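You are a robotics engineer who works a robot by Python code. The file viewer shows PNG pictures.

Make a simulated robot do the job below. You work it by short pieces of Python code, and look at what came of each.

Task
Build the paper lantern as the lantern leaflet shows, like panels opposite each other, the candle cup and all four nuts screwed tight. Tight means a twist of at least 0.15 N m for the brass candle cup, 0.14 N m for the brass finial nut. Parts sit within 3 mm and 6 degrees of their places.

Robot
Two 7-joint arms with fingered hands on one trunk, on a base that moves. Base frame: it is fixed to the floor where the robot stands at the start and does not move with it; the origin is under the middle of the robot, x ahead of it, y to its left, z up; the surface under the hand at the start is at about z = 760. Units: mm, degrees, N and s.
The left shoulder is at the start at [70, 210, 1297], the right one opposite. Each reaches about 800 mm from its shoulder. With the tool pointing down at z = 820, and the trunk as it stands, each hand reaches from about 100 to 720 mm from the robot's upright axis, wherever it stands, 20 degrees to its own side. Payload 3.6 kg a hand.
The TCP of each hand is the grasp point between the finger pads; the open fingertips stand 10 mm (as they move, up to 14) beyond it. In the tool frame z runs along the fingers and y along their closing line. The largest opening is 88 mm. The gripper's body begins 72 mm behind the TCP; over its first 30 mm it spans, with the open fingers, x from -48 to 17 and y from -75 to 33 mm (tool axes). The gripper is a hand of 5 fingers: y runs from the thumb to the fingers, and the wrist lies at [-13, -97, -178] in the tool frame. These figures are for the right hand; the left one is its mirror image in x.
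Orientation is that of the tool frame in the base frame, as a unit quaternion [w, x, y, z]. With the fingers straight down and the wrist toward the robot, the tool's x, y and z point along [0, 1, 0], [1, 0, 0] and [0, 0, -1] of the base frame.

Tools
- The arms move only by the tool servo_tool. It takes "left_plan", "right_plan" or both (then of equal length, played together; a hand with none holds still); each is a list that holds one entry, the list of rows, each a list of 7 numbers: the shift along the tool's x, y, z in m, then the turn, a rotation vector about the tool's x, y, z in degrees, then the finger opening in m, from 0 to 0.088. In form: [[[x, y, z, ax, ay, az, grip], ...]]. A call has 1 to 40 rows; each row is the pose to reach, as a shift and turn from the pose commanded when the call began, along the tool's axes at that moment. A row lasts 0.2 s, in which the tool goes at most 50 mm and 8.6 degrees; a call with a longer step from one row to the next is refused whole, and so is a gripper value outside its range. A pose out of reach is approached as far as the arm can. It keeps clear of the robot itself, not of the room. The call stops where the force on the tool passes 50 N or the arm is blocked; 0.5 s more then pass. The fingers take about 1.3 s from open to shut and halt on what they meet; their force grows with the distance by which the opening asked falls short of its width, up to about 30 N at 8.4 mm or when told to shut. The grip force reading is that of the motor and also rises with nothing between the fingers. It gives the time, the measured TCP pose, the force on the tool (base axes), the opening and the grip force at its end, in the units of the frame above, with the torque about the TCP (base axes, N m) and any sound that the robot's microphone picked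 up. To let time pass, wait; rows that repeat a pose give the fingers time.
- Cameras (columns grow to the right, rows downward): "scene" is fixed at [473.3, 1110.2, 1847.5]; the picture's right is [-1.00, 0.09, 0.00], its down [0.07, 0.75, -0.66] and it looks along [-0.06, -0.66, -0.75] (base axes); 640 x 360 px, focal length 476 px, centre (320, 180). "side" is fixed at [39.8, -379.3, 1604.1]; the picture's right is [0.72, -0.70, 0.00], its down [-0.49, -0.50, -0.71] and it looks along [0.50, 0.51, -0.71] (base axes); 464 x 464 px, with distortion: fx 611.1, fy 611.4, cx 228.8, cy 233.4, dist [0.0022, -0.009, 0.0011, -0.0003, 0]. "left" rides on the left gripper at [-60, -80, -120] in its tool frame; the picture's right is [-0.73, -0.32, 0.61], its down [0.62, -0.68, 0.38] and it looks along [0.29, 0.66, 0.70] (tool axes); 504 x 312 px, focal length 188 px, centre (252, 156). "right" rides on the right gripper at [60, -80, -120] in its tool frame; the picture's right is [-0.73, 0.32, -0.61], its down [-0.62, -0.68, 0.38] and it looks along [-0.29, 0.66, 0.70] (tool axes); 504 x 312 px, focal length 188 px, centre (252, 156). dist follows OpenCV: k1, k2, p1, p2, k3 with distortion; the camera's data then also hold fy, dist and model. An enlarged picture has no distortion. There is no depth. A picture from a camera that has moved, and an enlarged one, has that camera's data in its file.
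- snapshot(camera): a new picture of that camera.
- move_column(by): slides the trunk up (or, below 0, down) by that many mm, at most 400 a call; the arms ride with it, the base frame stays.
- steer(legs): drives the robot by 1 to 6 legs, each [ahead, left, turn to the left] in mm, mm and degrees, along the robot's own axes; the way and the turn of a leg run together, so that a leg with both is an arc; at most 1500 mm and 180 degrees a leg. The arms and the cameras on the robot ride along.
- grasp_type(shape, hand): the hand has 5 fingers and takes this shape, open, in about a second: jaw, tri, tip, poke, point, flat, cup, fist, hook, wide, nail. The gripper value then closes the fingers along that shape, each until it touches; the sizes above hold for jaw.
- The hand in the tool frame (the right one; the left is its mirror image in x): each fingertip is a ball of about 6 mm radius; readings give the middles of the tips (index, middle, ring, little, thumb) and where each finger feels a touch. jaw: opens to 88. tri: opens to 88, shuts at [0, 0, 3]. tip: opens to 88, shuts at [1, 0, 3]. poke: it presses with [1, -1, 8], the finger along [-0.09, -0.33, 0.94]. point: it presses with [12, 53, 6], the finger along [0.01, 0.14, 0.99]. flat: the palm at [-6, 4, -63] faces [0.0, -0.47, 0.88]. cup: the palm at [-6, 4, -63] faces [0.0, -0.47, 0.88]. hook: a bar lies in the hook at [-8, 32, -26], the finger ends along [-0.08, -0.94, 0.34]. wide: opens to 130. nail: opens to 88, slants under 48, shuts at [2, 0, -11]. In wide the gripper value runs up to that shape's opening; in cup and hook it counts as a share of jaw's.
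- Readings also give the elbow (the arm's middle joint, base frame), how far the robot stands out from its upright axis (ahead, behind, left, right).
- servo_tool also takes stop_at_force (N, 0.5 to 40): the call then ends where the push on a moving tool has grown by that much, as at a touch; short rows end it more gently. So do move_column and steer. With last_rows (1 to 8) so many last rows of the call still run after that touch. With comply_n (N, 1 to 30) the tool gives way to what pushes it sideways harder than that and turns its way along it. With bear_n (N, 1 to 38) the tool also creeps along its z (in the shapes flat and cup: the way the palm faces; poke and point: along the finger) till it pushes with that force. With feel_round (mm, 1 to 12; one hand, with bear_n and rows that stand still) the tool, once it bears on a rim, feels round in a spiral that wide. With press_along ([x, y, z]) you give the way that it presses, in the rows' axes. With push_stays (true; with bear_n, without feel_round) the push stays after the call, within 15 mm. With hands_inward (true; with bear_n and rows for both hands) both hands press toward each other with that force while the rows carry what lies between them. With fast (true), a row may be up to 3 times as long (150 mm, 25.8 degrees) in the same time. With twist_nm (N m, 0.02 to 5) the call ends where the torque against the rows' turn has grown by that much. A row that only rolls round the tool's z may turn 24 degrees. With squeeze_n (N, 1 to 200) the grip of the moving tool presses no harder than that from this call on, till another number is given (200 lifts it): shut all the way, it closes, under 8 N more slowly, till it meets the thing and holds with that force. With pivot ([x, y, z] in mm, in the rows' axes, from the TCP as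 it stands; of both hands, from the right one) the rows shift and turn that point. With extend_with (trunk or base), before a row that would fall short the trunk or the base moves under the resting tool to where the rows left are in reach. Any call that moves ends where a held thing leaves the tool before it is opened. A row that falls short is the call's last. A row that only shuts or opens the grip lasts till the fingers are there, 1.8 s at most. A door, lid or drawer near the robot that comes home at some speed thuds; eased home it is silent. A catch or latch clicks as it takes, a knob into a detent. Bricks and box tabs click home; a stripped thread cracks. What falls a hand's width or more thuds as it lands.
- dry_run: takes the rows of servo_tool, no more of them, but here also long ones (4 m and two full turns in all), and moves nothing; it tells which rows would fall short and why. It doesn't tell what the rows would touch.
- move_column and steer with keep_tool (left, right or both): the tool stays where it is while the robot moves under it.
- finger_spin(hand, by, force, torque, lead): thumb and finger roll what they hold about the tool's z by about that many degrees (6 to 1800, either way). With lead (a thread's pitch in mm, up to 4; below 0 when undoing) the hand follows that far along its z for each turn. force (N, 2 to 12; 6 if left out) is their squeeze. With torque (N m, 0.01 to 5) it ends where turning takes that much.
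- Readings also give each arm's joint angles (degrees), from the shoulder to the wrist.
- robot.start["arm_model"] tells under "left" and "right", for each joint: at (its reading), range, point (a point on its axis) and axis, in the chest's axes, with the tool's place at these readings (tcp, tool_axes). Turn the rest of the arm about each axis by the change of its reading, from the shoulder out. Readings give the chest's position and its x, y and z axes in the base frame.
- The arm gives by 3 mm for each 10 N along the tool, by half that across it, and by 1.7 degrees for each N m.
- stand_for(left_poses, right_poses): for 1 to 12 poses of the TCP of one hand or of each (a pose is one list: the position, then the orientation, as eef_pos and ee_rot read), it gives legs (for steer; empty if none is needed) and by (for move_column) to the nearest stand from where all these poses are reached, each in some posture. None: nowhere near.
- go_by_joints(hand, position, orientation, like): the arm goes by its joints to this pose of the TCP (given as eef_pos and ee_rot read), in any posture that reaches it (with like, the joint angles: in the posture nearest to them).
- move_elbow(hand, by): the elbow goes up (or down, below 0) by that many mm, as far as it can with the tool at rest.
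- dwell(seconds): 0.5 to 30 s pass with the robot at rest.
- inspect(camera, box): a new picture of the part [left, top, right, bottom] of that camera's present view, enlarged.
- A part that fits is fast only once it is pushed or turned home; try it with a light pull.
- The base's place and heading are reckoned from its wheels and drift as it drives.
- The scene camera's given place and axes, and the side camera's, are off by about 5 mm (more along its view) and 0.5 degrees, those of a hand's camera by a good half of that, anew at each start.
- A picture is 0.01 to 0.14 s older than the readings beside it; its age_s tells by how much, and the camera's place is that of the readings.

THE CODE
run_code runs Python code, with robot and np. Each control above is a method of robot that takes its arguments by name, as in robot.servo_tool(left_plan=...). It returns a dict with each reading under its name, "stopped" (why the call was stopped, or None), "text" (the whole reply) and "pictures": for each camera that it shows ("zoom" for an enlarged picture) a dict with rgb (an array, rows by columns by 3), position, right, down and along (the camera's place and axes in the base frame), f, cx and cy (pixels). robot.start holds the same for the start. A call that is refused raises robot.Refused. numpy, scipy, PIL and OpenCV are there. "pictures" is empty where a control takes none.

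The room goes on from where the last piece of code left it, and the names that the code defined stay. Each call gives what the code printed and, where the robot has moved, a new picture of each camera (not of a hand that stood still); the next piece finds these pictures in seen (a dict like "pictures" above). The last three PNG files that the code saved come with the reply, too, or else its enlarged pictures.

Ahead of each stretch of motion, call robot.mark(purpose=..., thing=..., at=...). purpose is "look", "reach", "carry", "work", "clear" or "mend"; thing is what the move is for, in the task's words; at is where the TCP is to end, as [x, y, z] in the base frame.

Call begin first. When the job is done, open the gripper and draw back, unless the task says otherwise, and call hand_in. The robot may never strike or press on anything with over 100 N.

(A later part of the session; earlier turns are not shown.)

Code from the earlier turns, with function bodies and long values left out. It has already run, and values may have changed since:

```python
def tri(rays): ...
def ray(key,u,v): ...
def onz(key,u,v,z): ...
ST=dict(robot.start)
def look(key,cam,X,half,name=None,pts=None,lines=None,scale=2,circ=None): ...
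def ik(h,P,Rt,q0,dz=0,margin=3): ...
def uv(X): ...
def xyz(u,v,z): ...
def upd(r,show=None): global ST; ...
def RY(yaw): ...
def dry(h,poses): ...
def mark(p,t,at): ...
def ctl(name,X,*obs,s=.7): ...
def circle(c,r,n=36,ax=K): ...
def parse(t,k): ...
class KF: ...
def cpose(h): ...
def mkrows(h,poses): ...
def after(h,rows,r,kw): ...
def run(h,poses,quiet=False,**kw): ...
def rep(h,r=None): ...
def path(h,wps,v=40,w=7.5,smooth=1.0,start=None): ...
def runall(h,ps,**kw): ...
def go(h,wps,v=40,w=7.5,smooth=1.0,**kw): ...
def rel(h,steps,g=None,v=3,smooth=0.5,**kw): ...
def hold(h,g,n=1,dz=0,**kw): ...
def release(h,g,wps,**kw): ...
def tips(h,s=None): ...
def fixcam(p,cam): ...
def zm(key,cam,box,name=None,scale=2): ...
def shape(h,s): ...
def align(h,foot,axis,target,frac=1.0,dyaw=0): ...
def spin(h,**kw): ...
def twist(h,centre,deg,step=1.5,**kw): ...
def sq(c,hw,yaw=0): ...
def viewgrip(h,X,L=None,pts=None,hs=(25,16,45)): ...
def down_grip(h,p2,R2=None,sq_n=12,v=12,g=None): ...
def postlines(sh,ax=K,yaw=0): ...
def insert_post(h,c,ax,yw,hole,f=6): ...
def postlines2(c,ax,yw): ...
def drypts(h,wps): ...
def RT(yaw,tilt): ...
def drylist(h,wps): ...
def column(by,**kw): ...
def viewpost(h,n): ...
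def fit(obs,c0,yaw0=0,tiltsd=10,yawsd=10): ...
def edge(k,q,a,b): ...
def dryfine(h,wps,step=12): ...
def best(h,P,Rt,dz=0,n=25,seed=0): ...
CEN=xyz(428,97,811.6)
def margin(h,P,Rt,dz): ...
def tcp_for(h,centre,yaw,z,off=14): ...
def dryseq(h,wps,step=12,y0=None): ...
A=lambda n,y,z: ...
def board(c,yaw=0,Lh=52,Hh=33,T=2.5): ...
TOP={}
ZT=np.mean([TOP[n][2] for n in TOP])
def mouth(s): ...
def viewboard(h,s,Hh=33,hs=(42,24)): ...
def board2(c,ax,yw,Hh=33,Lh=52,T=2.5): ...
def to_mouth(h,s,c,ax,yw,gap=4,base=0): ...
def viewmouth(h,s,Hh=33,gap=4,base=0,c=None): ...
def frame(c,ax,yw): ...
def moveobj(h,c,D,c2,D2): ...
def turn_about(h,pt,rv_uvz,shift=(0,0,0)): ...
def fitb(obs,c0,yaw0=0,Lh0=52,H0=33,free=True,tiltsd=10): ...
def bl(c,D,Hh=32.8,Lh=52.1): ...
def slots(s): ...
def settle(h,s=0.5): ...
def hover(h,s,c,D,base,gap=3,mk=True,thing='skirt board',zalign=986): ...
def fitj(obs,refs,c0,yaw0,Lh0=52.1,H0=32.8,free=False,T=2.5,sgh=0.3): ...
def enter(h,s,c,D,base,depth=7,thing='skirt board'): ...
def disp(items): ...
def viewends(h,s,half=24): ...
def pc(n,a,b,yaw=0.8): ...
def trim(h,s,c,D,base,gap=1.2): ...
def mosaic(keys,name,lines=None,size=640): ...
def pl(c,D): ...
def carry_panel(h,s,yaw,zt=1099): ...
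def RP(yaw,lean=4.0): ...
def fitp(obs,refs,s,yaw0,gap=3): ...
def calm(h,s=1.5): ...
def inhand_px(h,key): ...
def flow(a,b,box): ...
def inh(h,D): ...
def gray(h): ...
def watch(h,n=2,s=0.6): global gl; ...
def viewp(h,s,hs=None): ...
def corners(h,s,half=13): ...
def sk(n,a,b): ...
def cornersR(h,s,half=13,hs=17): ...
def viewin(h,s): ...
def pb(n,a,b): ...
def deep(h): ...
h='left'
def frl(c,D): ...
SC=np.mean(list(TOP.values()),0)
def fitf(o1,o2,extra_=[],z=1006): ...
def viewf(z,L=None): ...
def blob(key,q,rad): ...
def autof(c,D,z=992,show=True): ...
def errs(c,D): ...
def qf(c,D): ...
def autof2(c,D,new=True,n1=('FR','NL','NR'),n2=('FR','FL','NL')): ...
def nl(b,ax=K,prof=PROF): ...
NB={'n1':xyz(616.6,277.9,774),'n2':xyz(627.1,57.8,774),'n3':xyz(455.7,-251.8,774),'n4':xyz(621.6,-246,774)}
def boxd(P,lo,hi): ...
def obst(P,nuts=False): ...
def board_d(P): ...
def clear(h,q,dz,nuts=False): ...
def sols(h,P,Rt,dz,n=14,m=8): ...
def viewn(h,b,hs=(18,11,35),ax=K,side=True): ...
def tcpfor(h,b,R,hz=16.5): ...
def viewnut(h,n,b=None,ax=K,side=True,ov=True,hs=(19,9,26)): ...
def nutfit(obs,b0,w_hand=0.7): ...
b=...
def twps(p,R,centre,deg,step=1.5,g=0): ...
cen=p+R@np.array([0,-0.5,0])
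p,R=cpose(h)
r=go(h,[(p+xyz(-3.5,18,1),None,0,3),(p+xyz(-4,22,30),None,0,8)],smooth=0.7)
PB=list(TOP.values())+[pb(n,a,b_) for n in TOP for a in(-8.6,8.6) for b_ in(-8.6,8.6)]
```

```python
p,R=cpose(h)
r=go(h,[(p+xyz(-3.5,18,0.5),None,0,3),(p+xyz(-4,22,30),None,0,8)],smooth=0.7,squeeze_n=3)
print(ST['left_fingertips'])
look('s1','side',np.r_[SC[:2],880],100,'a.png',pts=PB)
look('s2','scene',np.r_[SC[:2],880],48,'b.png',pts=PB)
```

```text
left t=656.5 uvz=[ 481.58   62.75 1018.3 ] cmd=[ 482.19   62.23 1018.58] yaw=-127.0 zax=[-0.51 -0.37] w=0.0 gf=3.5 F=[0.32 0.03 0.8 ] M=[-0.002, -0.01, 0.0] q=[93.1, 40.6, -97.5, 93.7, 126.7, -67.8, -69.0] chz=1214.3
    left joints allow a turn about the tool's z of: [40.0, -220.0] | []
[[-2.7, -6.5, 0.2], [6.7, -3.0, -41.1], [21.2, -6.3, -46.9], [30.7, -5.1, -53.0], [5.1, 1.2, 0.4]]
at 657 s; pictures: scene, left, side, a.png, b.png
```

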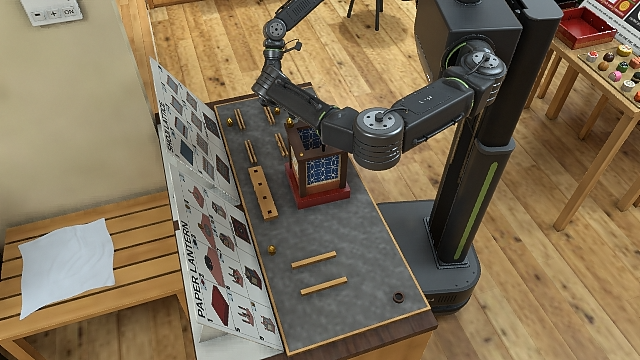

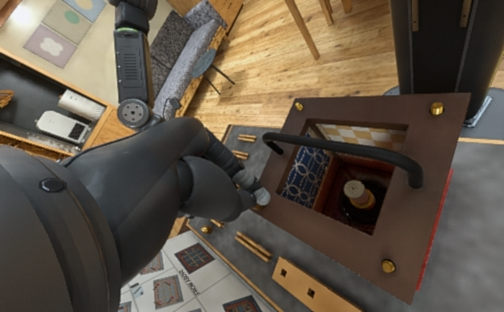

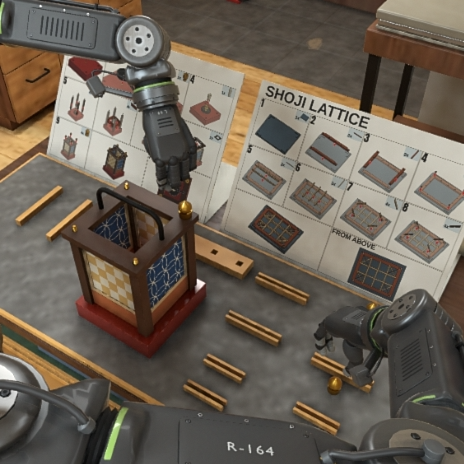

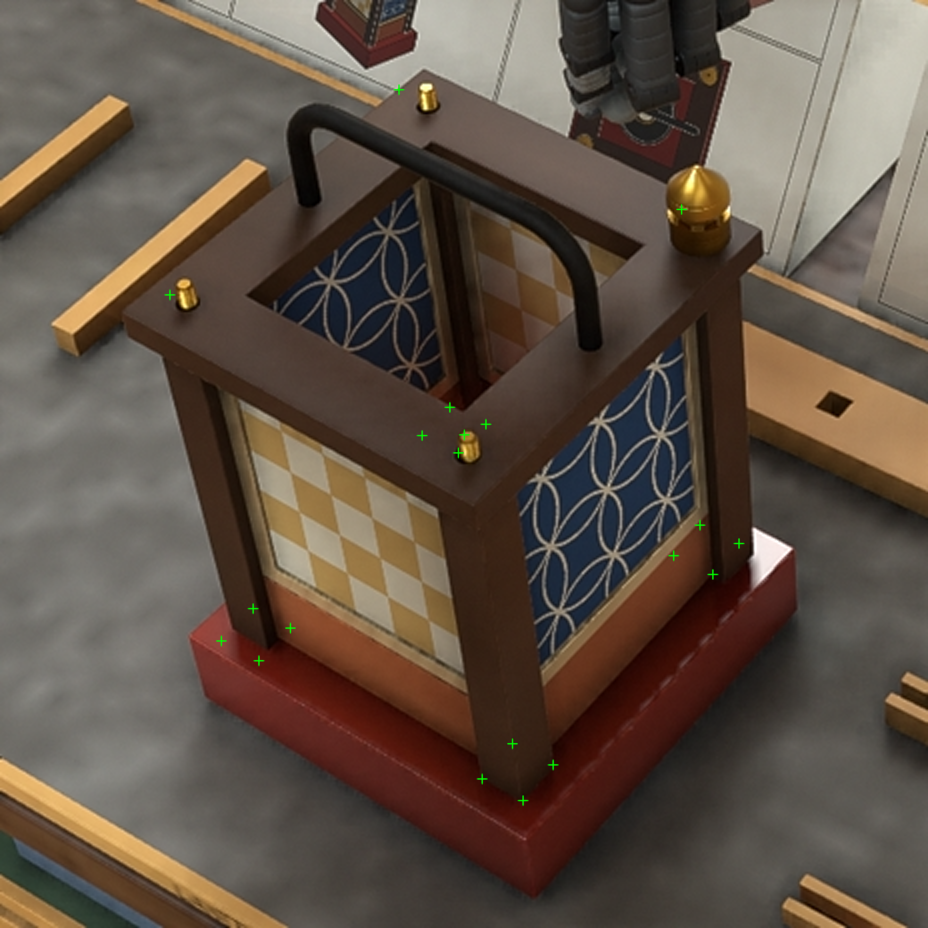

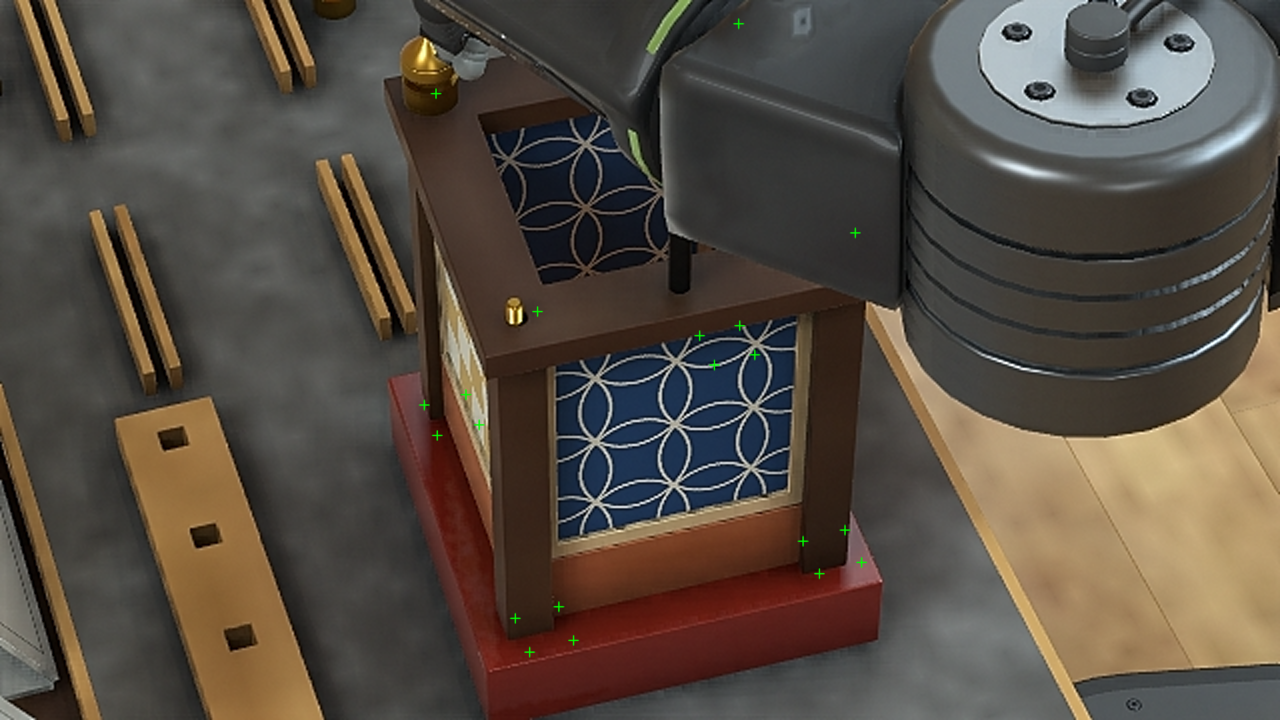

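```python
p,R=cpose(h)
R1=RY(-50); Pg=tcpfor(h,NB['n1'],R1)
ps=path(h,[(p+xyz(25,25,14),RY(-118),8,20),(xyz(570,170,1020),RY(-80),32),(Pg+xyz(-5,-15,100),RY(-54),32),(Pg+[0,0,25],R1,32,22)])
r=dry(h,ps)
q=ST['left_joint angles']
for P,Rq,g in ps[::3]+[ps[-1]]:
    q,e=ik(h,P,Rq,q,0,margin=5); print(uv(P).round(),round(e,3),{k:v for k,v in clear(h,q,0,True)[0].items()})
if 'every row is in reach' in r['text']:
    mark('reach','brass finial nut',Pg)
    r=run(h,ps); print(ST['left_fingertips'])
    look('s1','side',np.r_[SC[:2],885],100,'a.png')
    look('s2','scene',np.r_[SC[:2],885],50,'b.png')
```

```text
dry 17 : every row is in reach | left fingertips at the last pose, as now bent (base frame): [[527.0, 419.0, 816.0], [535.0, 425.0, 857.0], [541.0, 438.0, 863.0], [547.0, 446.0, 868.0], [537.0, 421.0, 816.0]]
[ 486.   66. 1021.] 0.0 {'upper': (230, 397), 'fore': (151, 261), 'wrist': (73, 260), 'cam': (104, 316), 'little': (68, 278), 'index': (31, 309)}
[ 520.  104. 1030.] 0.0 {'upper': (246, 414), 'fore': (165, 256), 'wrist': (88, 241), 'cam': (122, 315), 'little': (89, 247), 'index': (50, 278)}
[ 556.  151. 1023.] 0.001 {'upper': (259, 436), 'fore': (172, 252), 'wrist': (92, 216), 'cam': (127, 310), 'little': (110, 205), 'index': (60, 232)}
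[588. 210. 964.] 0.001 {'upper': (263, 444), 'fore': (154, 223), 'wrist': (84, 167), 'cam': (98, 272), 'little': (121, 145), 'index': (80, 164)}
[613. 265. 879.] 0.0 {'upper': (258, 433), 'fore': (148, 179), 'wrist': (119, 110), 'cam': (100, 217), 'little': (168, 82), 'index': (127, 92)}
[617. 277. 821.] 0.001 {'upper': (246, 413), 'fore': (150, 151), 'wrist': (129, 79), 'cam': (107, 185), 'little': (180, 50), 'index': (139, 57)}
[617. 279. 816.] 0.0 {'upper': (244, 411), 'fore': (151, 148), 'wrist': (130, 76), 'cam': (107, 182), 'little': (181, 47), 'index': (140, 54)}
left t=663.8 uvz=[618.68 277.09 816.1 ] cmd=[618.3  277.69 815.81] yaw=-50.1 zax=[ 0.05 -0.02] w=30.0 gf=0.0 F=[-0.66  1.09  0.  ] M=[-0.002, -0.01, -0.02] q=[74.8, 58.3, -110.3, 77.5, 113.8, -21.6, -35.6] chz=1218.3
    left joints allow a turn about the tool's z of: [60.0, 0.0] | []
[[0.1, 21.7, 3.8], [6.5, -2.9, -39.4], [21.4, -5.7, -46.0], [31.3, -5.8, -51.9], [0.2, -21.0, 2.3]]
at 664 s; pictures: scene, left, side, a.png, b.png
```

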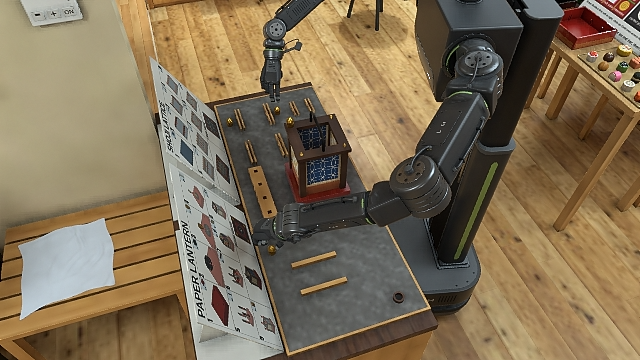

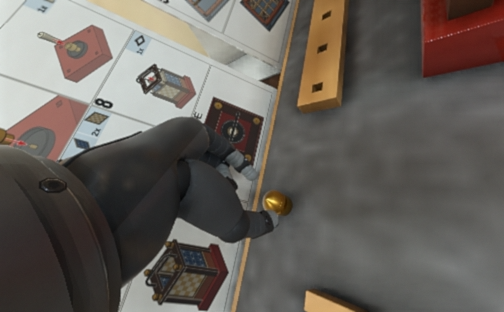

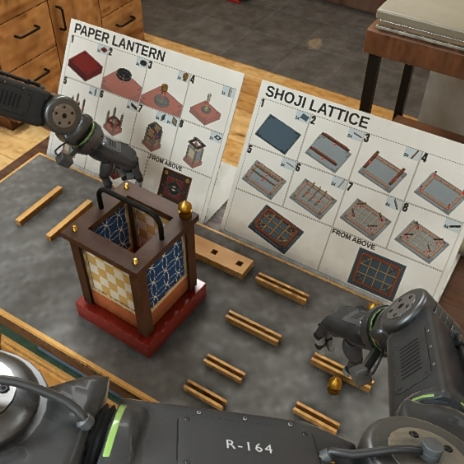

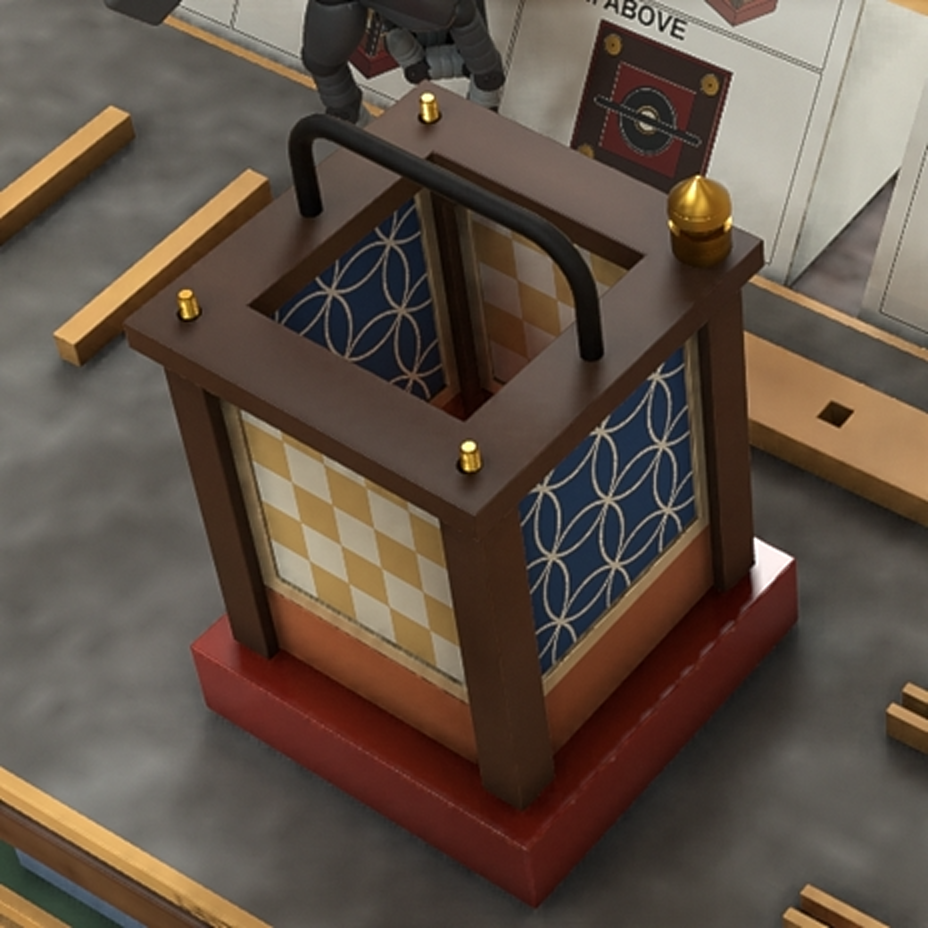

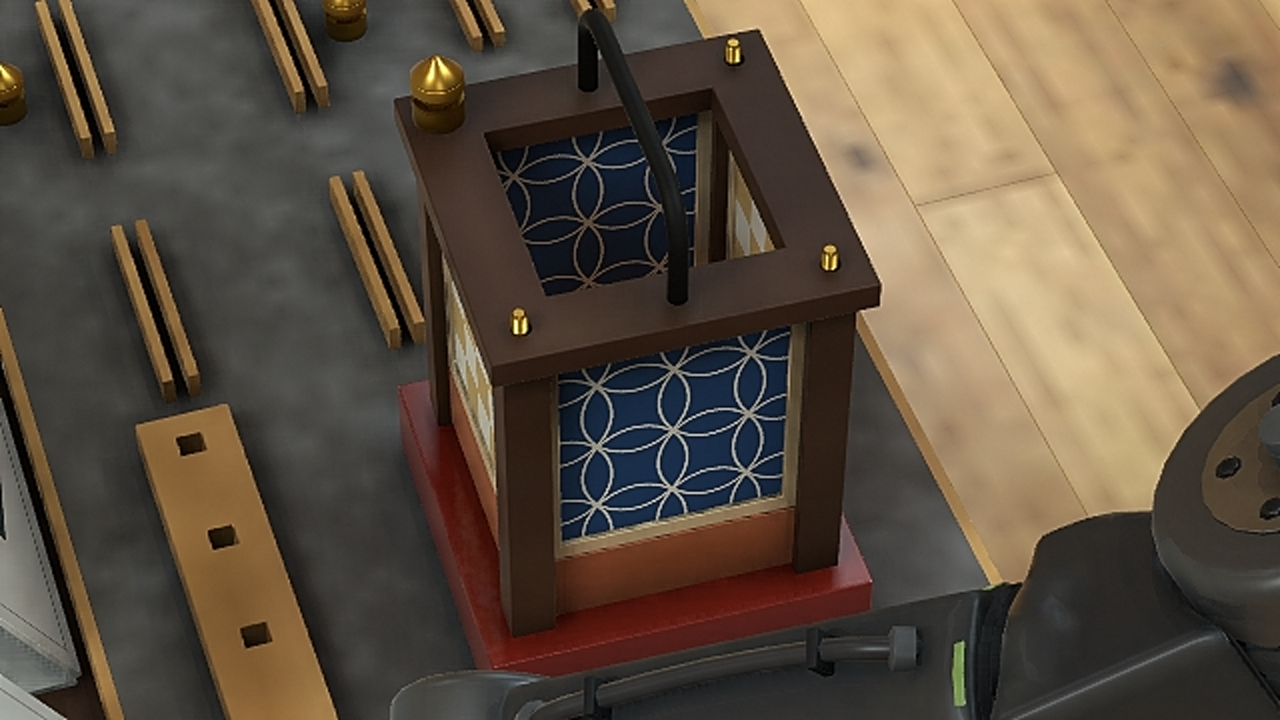

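```python
def T2(a,b): 
    X,e=tri([ray('s1',*a),ray('s2',*b)]); return X,e
NT={}
for n,a,b_ in [('FL',(427,98),(519,313)),('NL',(186,294),(830,248)),('NR',(469,446),(734,42))]:
    X,e=T2(a,b_); NT[n]=X; print(n,uv(X),e,uv(X-TOP[n]))
X,e=T2((698,177),(436,57)); print('nut tip',uv(X),e); NT['FR']=np.r_[X[:2],ZT]
bNL,e=T2((191,648),(872,580)); print('base NL',uv(bNL),e)
bFR,e=T2((795,558),(398,386)); print('base FR',uv(bFR),e)
bNR=onz('s1',530,848,(bNL[2]+bFR[2])/2); print('base NR',uv(bNR))
bc=(bNL+bFR)/2; d=uv(bNL-bFR); print('base centre',uv(bc),'yaw',np.degrees(np.arctan2(d[1],d[0]))-135)
tc=np.mean(list(NT.values()),0); d=uv(NT['FL']-NT['NR']); d2=uv(NT['NL']-NT['FR']); print('top centre',uv(tc),'yaw',np.degrees(np.arctan2(d[1],d[0]))-45,np.degrees(np.arctan2(d2[1],d2[0]))-135)
for nm,a,b_ in [('FR',(763,241),(395,100)),('NL',(125,324),(880,286)),('NR',(476,516),(758,30))]:
    X,e=T2(a,b_); print('frame corner',nm,uv(X),e)
```

```text
FL [491.49 148.26 980.57] [0.15, 0.15] [ 5.99 -6.79 -0.18]
NL [375.92 152.35 981.13] [0.04, 0.04] [ 6.02 -0.75  0.38]
NR [371.21  36.3  981.38] [0.07, 0.07] [-0.24 -1.45  0.63]
nut tip [ 487.37   32.63 1002.44] [0.08, 0.08]
base NL [356.71 172.23 811.31] [0.31, 0.31]
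base FR [505.13  12.93 811.58] [0.33, 0.33]
base NR [351.99  18.36 811.44]
base centre [430.92  92.58 811.44] yaw -2.0239881403107347
top centre [431.5   92.39 980.96] yaw -2.0511516132159073 -2.0490010925248043
frame corner FR [500.19  17.55 971.96] [0.01, 0.01]
frame corner NL [361.88 167.41 971.76] [0.07, 0.07]
frame corner NR [356.22  23.   972.4 ] [0.08, 0.08]
at 664 s; pictures: none, as the robot has not moved
```

```python
TOP0=dict(TOP)
for n in NT: TOP[n]=np.r_[NT[n][:2],ZT]
SC=np.mean(list(TOP.values()),0)
viewn(h,NB['n1'],hs=(24,14,45))
```

```text
at 664 s; pictures: a.png, b.png, c.png
```

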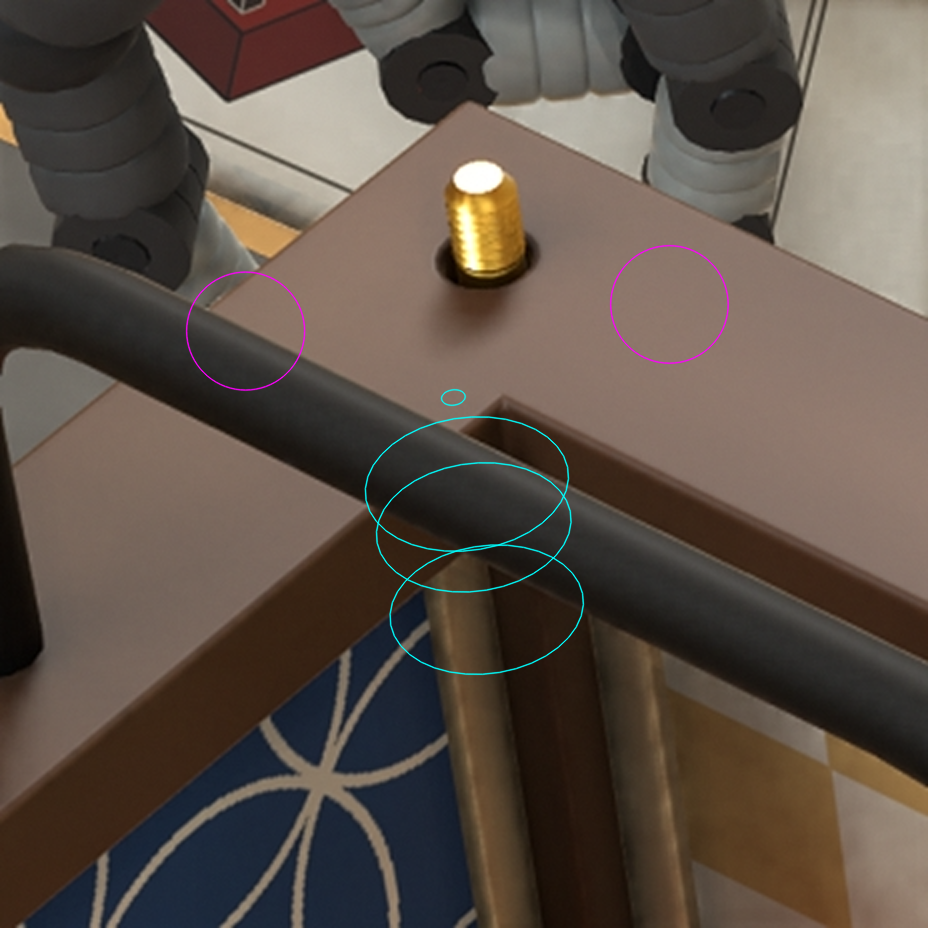

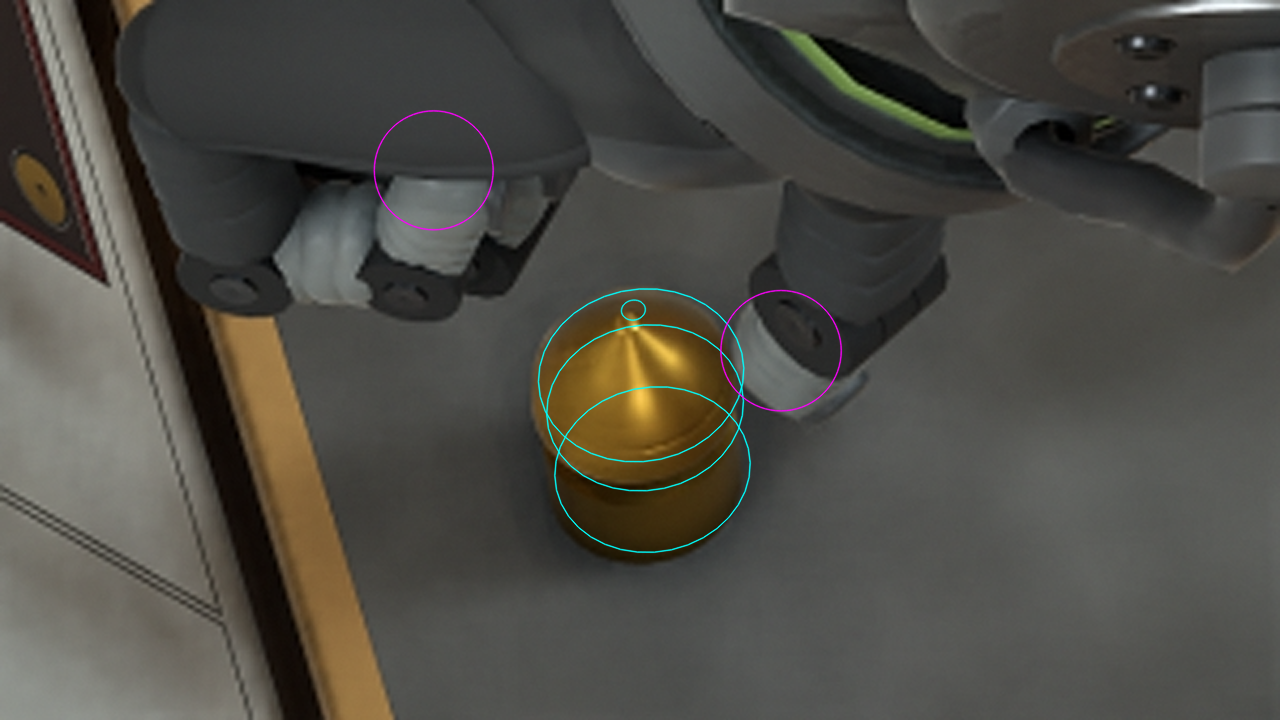

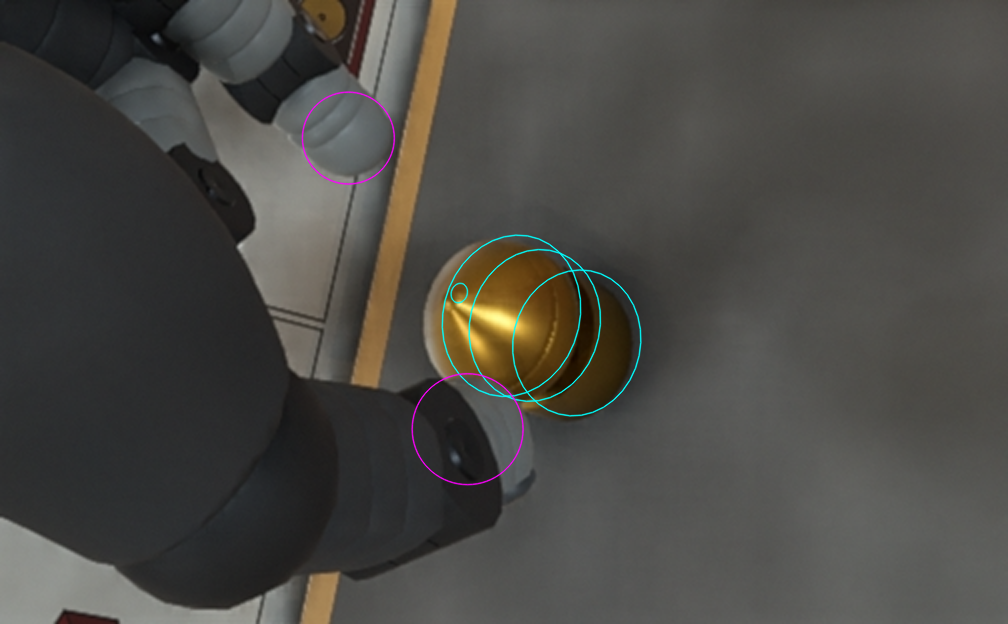

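```python
a=onz('f2',627,321,803.3); b_=onz('f3',450,302,803.3); print(uv(a),uv(b_))
NB['n1']=np.r_[((a+b_)/2)[:2],774]
X=onz('f1',478,177,ZT); print('FL stud',uv(X))
Pg=tcpfor(h,NB['n1'],R1)
ps=path(h,[(Pg+[0,0,10],R1,30,8),(Pg,R1,28,6)],smooth=0.6); ps.append((ps[-1][0],ps[-1][1],0))
r=run(h,ps,squeeze_n=6); print(ST['left_fingertips'])
p,R=cpose(h); INH=np.array([-0.4,-1.2,p[2]-774])
Rt=RY(-45)
Ph=TOP['FL']+[0,0,5]-Rt@INH
wps=[(p+[0,0,25],None,0,10),(p+xyz(-15,-20,130),None,0,35),(xyz(560,215,1015),Rt,0,35),(Ph+xyz(9,9,16),Rt,0,25),(Ph,Rt,0,8)]
ps=path(h,wps); r=dry(h,ps+twps(Ph-[0,0,13],Rt,TOP['FL'],60,6))
q=ST['left_joint angles']
for P,Rq,g in ps[::3]+[ps[-1]]:
    q,e=ik(h,P,Rq,q,0,margin=5); print(uv(P).round(),round(e,3),{k:v[0] for k,v in clear(h,q,0)[0].items()})
look('f3',h,NB['n1']+[0,0,20],30,'c.png',lines=nl(NB['n1']))
```

```text
[617.55 278.96 803.3 ] [617.71 279.12 803.3 ]
FL stud [491.46 148.24 980.75]
left t=666.5 uvz=[617.61 280.65 791.5 ] cmd=[618.09 280.08 790.89] yaw=-50.0 zax=[-0.01  0.04] w=16.4 gf=5.8 F=[0.02 0.1  0.2 ] M=[0.005, -0.022, -0.04] q=[69.3, 56.3, -106.6, 73.2, 117.0, -20.9, -41.1] chz=1218.2
    left joints allow a turn about the tool's z of: [50.0, 0.0] | ['left_touch: [[0.0, 8.3, 4.2], -, -, -, [0.3, -11.2, 2.5]]']
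[[0.8, 13.1, 3.6], [7.6, -3.0, -43.7], [21.3, -6.2, -50.6], [30.4, -5.7, -55.6], [-0.6, -15.9, 2.7]]
dry 27 : every row is in reach | left fingertips at the last pose, as now bent (base frame): [[442.0, 247.0, 985.0], [449.0, 263.0, 1033.0], [463.0, 265.0, 1039.0], [472.0, 265.0, 1045.0], [442.0, 276.0, 987.0]]
[618. 280. 794.] 0.0 {'upper': 251, 'fore': 152, 'wrist': 132, 'cam': 109, 'little': 183, 'index': 142}
[616. 277. 833.] 0.0 {'upper': 265, 'fore': 150, 'wrist': 128, 'cam': 105, 'little': 179, 'index': 138}
[598. 255. 928.] 0.0 {'upper': 285, 'fore': 162, 'wrist': 107, 'cam': 100, 'little': 152, 'index': 113}
[ 559.  214. 1007.] 0.0 {'upper': 292, 'fore': 170, 'wrist': 107, 'cam': 104, 'little': 129, 'index': 86}
[ 510.  165. 1017.] 0.001 {'upper': 292, 'fore': 143, 'wrist': 76, 'cam': 94, 'little': 96, 'index': 63}
[ 494.  149. 1004.] 0.0 {'upper': 290, 'fore': 124, 'wrist': 53, 'cam': 82, 'little': 77, 'index': 46}
[ 493.  148. 1003.] 0.0 {'upper': 290, 'fore': 122, 'wrist': 51, 'cam': 81, 'little': 75, 'index': 44}
at 667 s; pictures: scene, left, side, c.png
```

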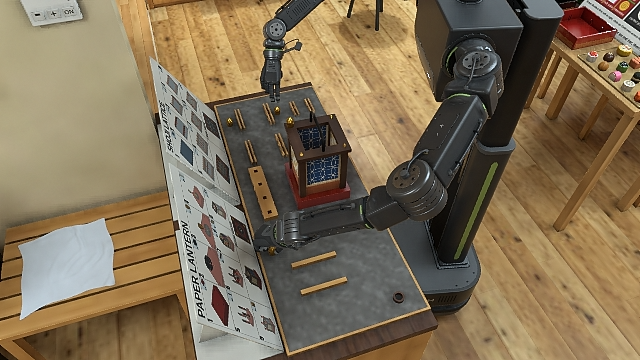

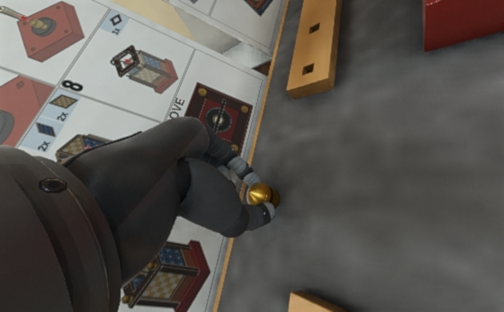

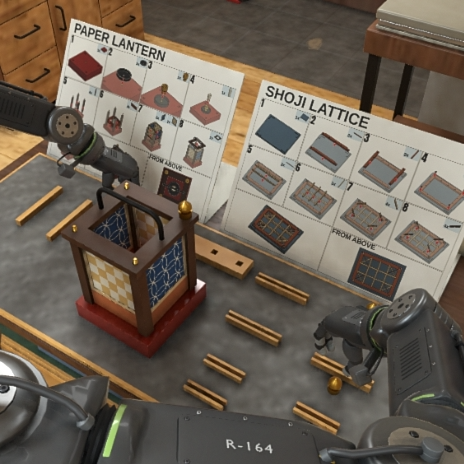

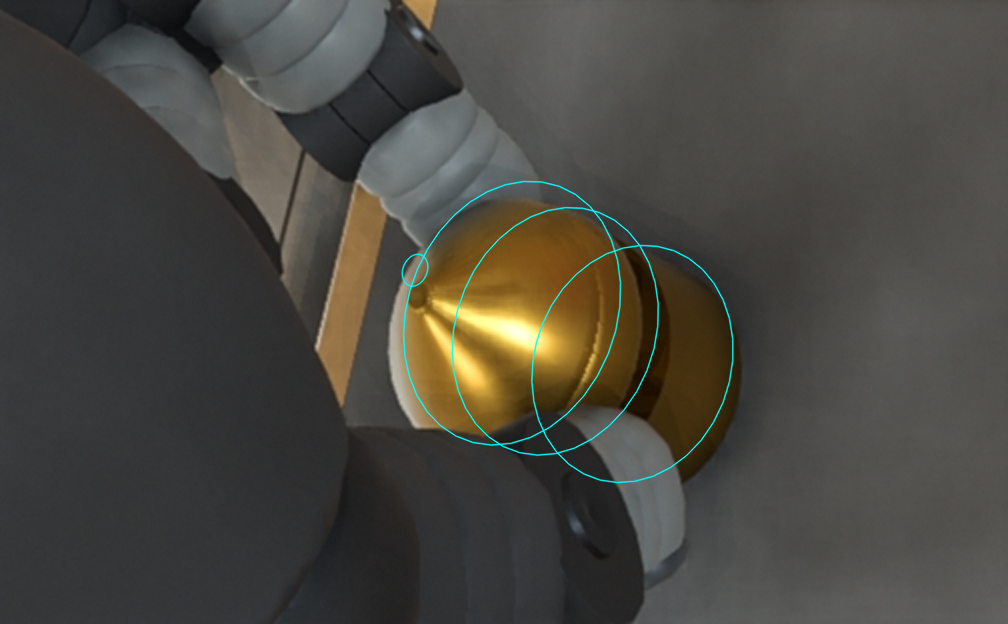

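```python
mark('carry','brass finial nut',Ph)
r=run(h,ps)
p,R=cpose(h); b=p+R@INH
viewnut(h,'FL',b)
```

```text
(pose differs from commanded) [ 0.62 -4.08  0.26] [ 0.06 -0.22 -0.23]
left t=670.6 uvz=[ 493.24  143.61 1002.9 ] cmd=[ 493.23  143.73 1002.89] yaw=-45.2 zax=[0.16 0.05] w=14.4 gf=6.3 F=[-0.02 -0.1   0.1 ] M=[0.015, 0.017, 0.02] q=[107.8, 63.0, -117.1, 127.7, 63.5, -46.6, 44.6] chz=1213.2
    left joints allow a turn about the tool's z of: [130.0, -140.0] | ['left_touch: [[-0.1, 8.8, 3.7], -, -, -, [-0.1, -11.4, 2.4]]']
at 671 s; pictures: scene, left, side, a.png, b.png, c.png
```

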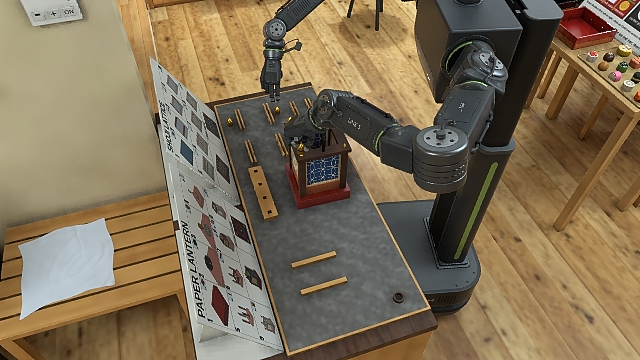

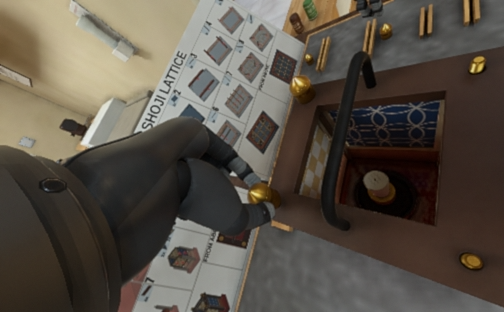

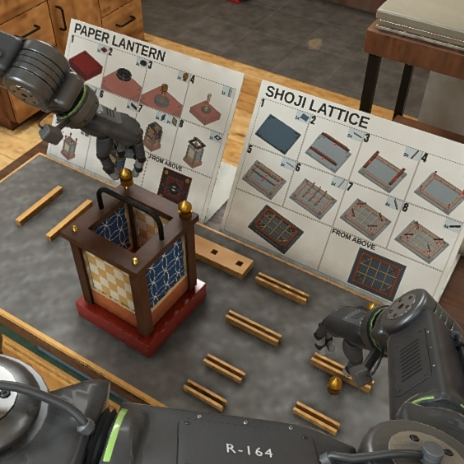

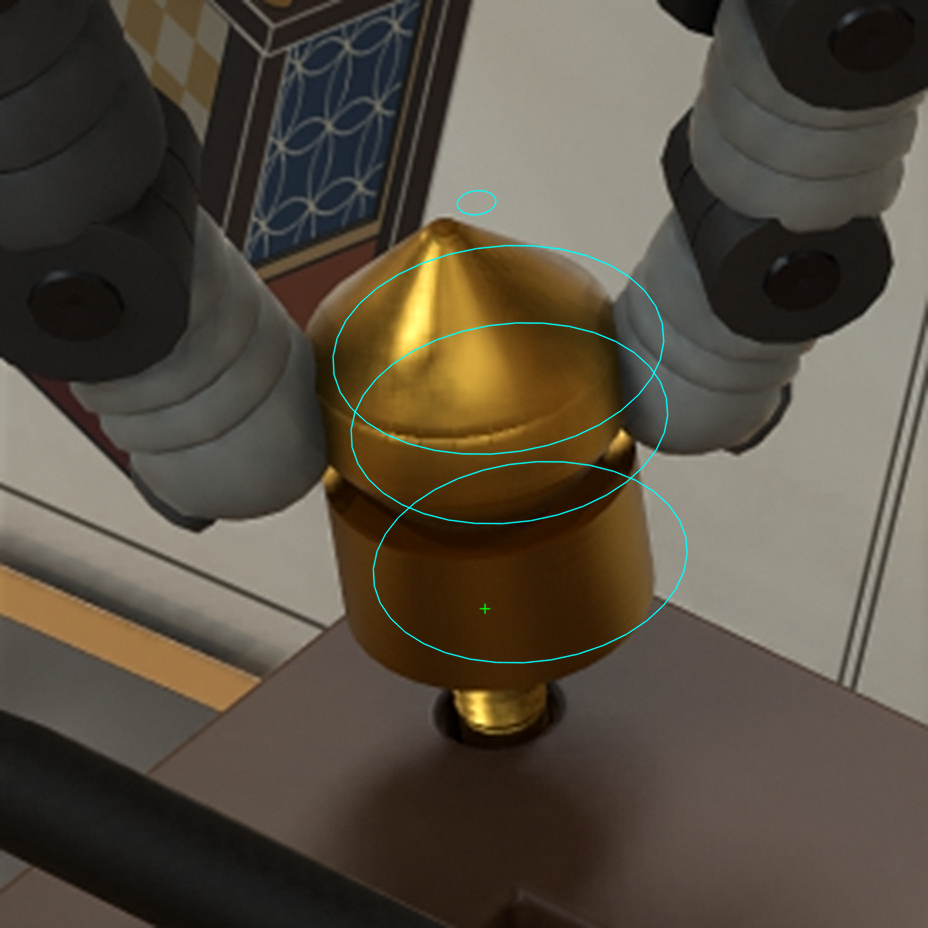

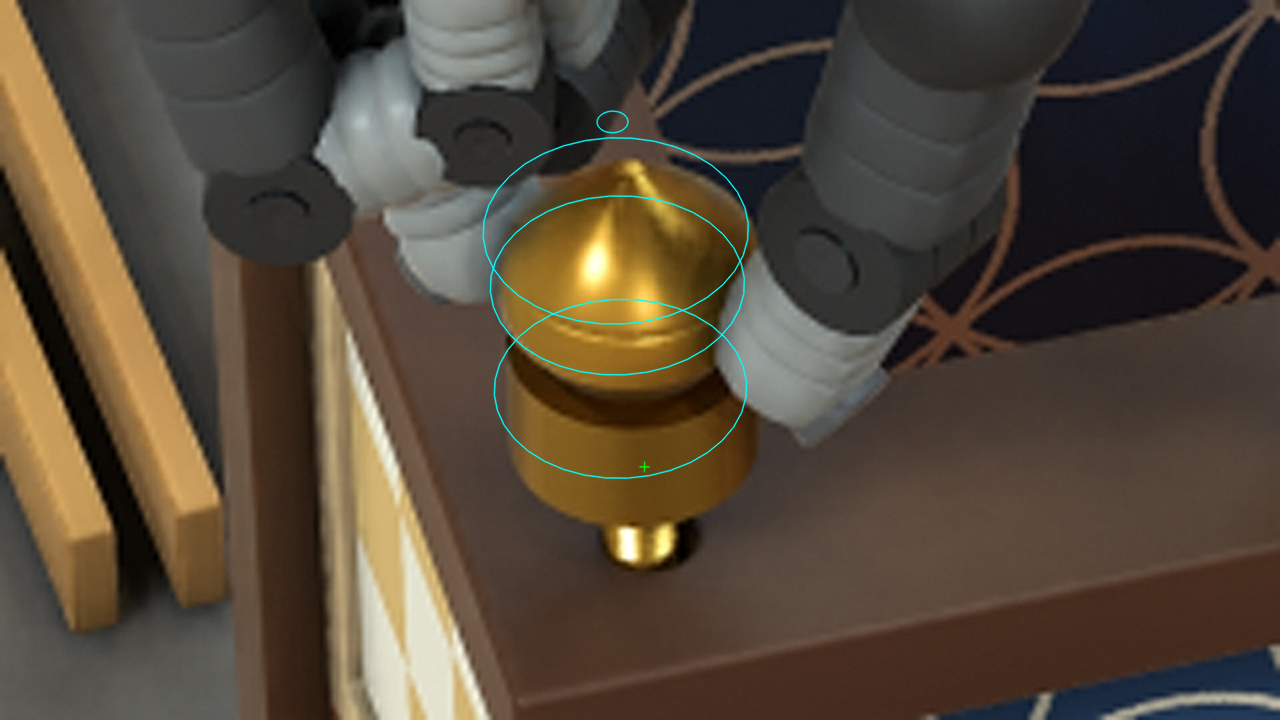

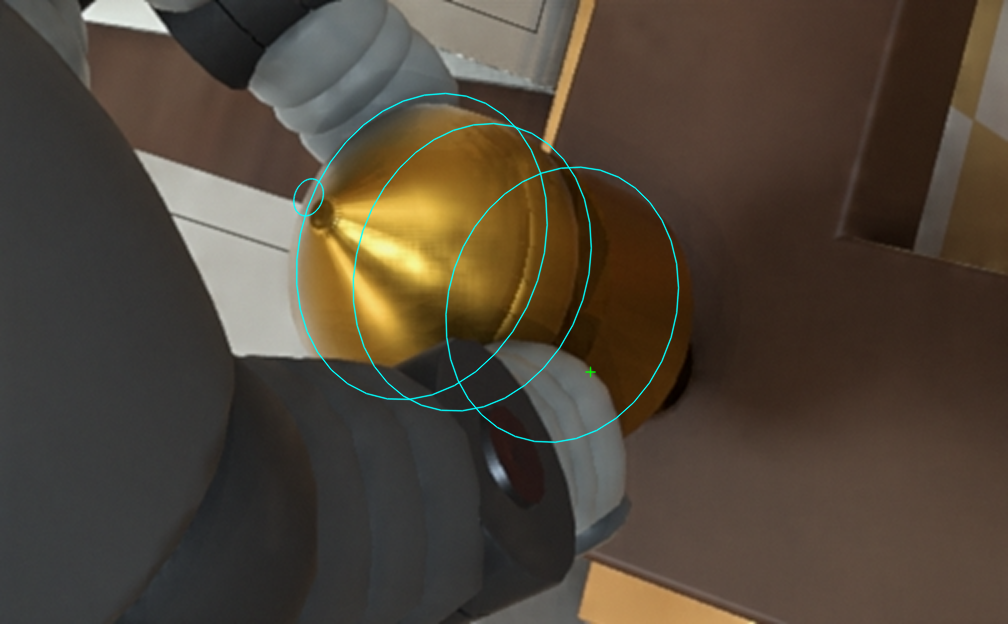

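```python
b,ax=nutfit([('f1',(443,231),'tip'),('f1',(334,550),'side'),('f1',(648,520),'side'),('f1',(490,688),'rim'),('f1',(375,660),'rim'),('f1',(630,638),'rim'),
 ('f2',(630,170),'tip'),('f2',(506,400),'side'),('f2',(635,524),'rim'),('f2',(535,490),'rim'),('f2',(735,488),'rim')],b)
print(uv(b-TOP['FL']))
p,R=cpose(h); d=TOP['FL']-b; d[2]=0; g0=b[2]-ZT
if np.linalg.norm(d)<2.5 and abs(ax[2])>np.cos(np.radians(2.5)):
    mark('carry','brass finial nut',p+d-[0,0,g0+5])
    r=go(h,[(p+d-[0,0,g0-2],None,0,1.5),(p+d-[0,0,g0+6.5],None,0,1.2)],smooth=0.4,stop_at_force=2.5)
    b2=b+d+[0,0,(cpose(h)[0]-p)[2]]; print(uv(b2-TOP['FL']))
    viewnut(h,'FL',b2)
```

```text
nut [491.7  146.74 982.97] lean [-0.25  0.36] sd [0.13 0.19 0.11 0.49 0.58] res [0.1 0.1 0.1 0.1 0.2 0.2 0.1 0.2 0.  0.1 0. ]
[ 0.21 -1.52  2.22]
left t=673.2 uvz=[493.45 147.79 996.3 ] cmd=[493.44 147.71 996.24] yaw=-45.2 zax=[0.2  0.06] w=15.9 gf=5.7 F=[ 0.9  -0.12  0.6 ] M=[0.022, 0.005, 0.01] q=[106.8, 63.2, -117.3, 127.6, 62.3, -46.0, 44.8] chz=1213.2
    left joints allow a turn about the tool's z of: [130.0, -140.0] | stopped in row 9 (left hand): the force on the tool changed by as much as was asked; the commanded pose now lies on the row's line, as far along as the tool got | ['left_touch: [[-0.2, 9.9, 5.0], -, -, -, [-0.6, -10.6, 2.7]]']
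[ 0.    0.   -4.44]
at 673 s; pictures: scene, left, side, a.png, b.png, c.png
```

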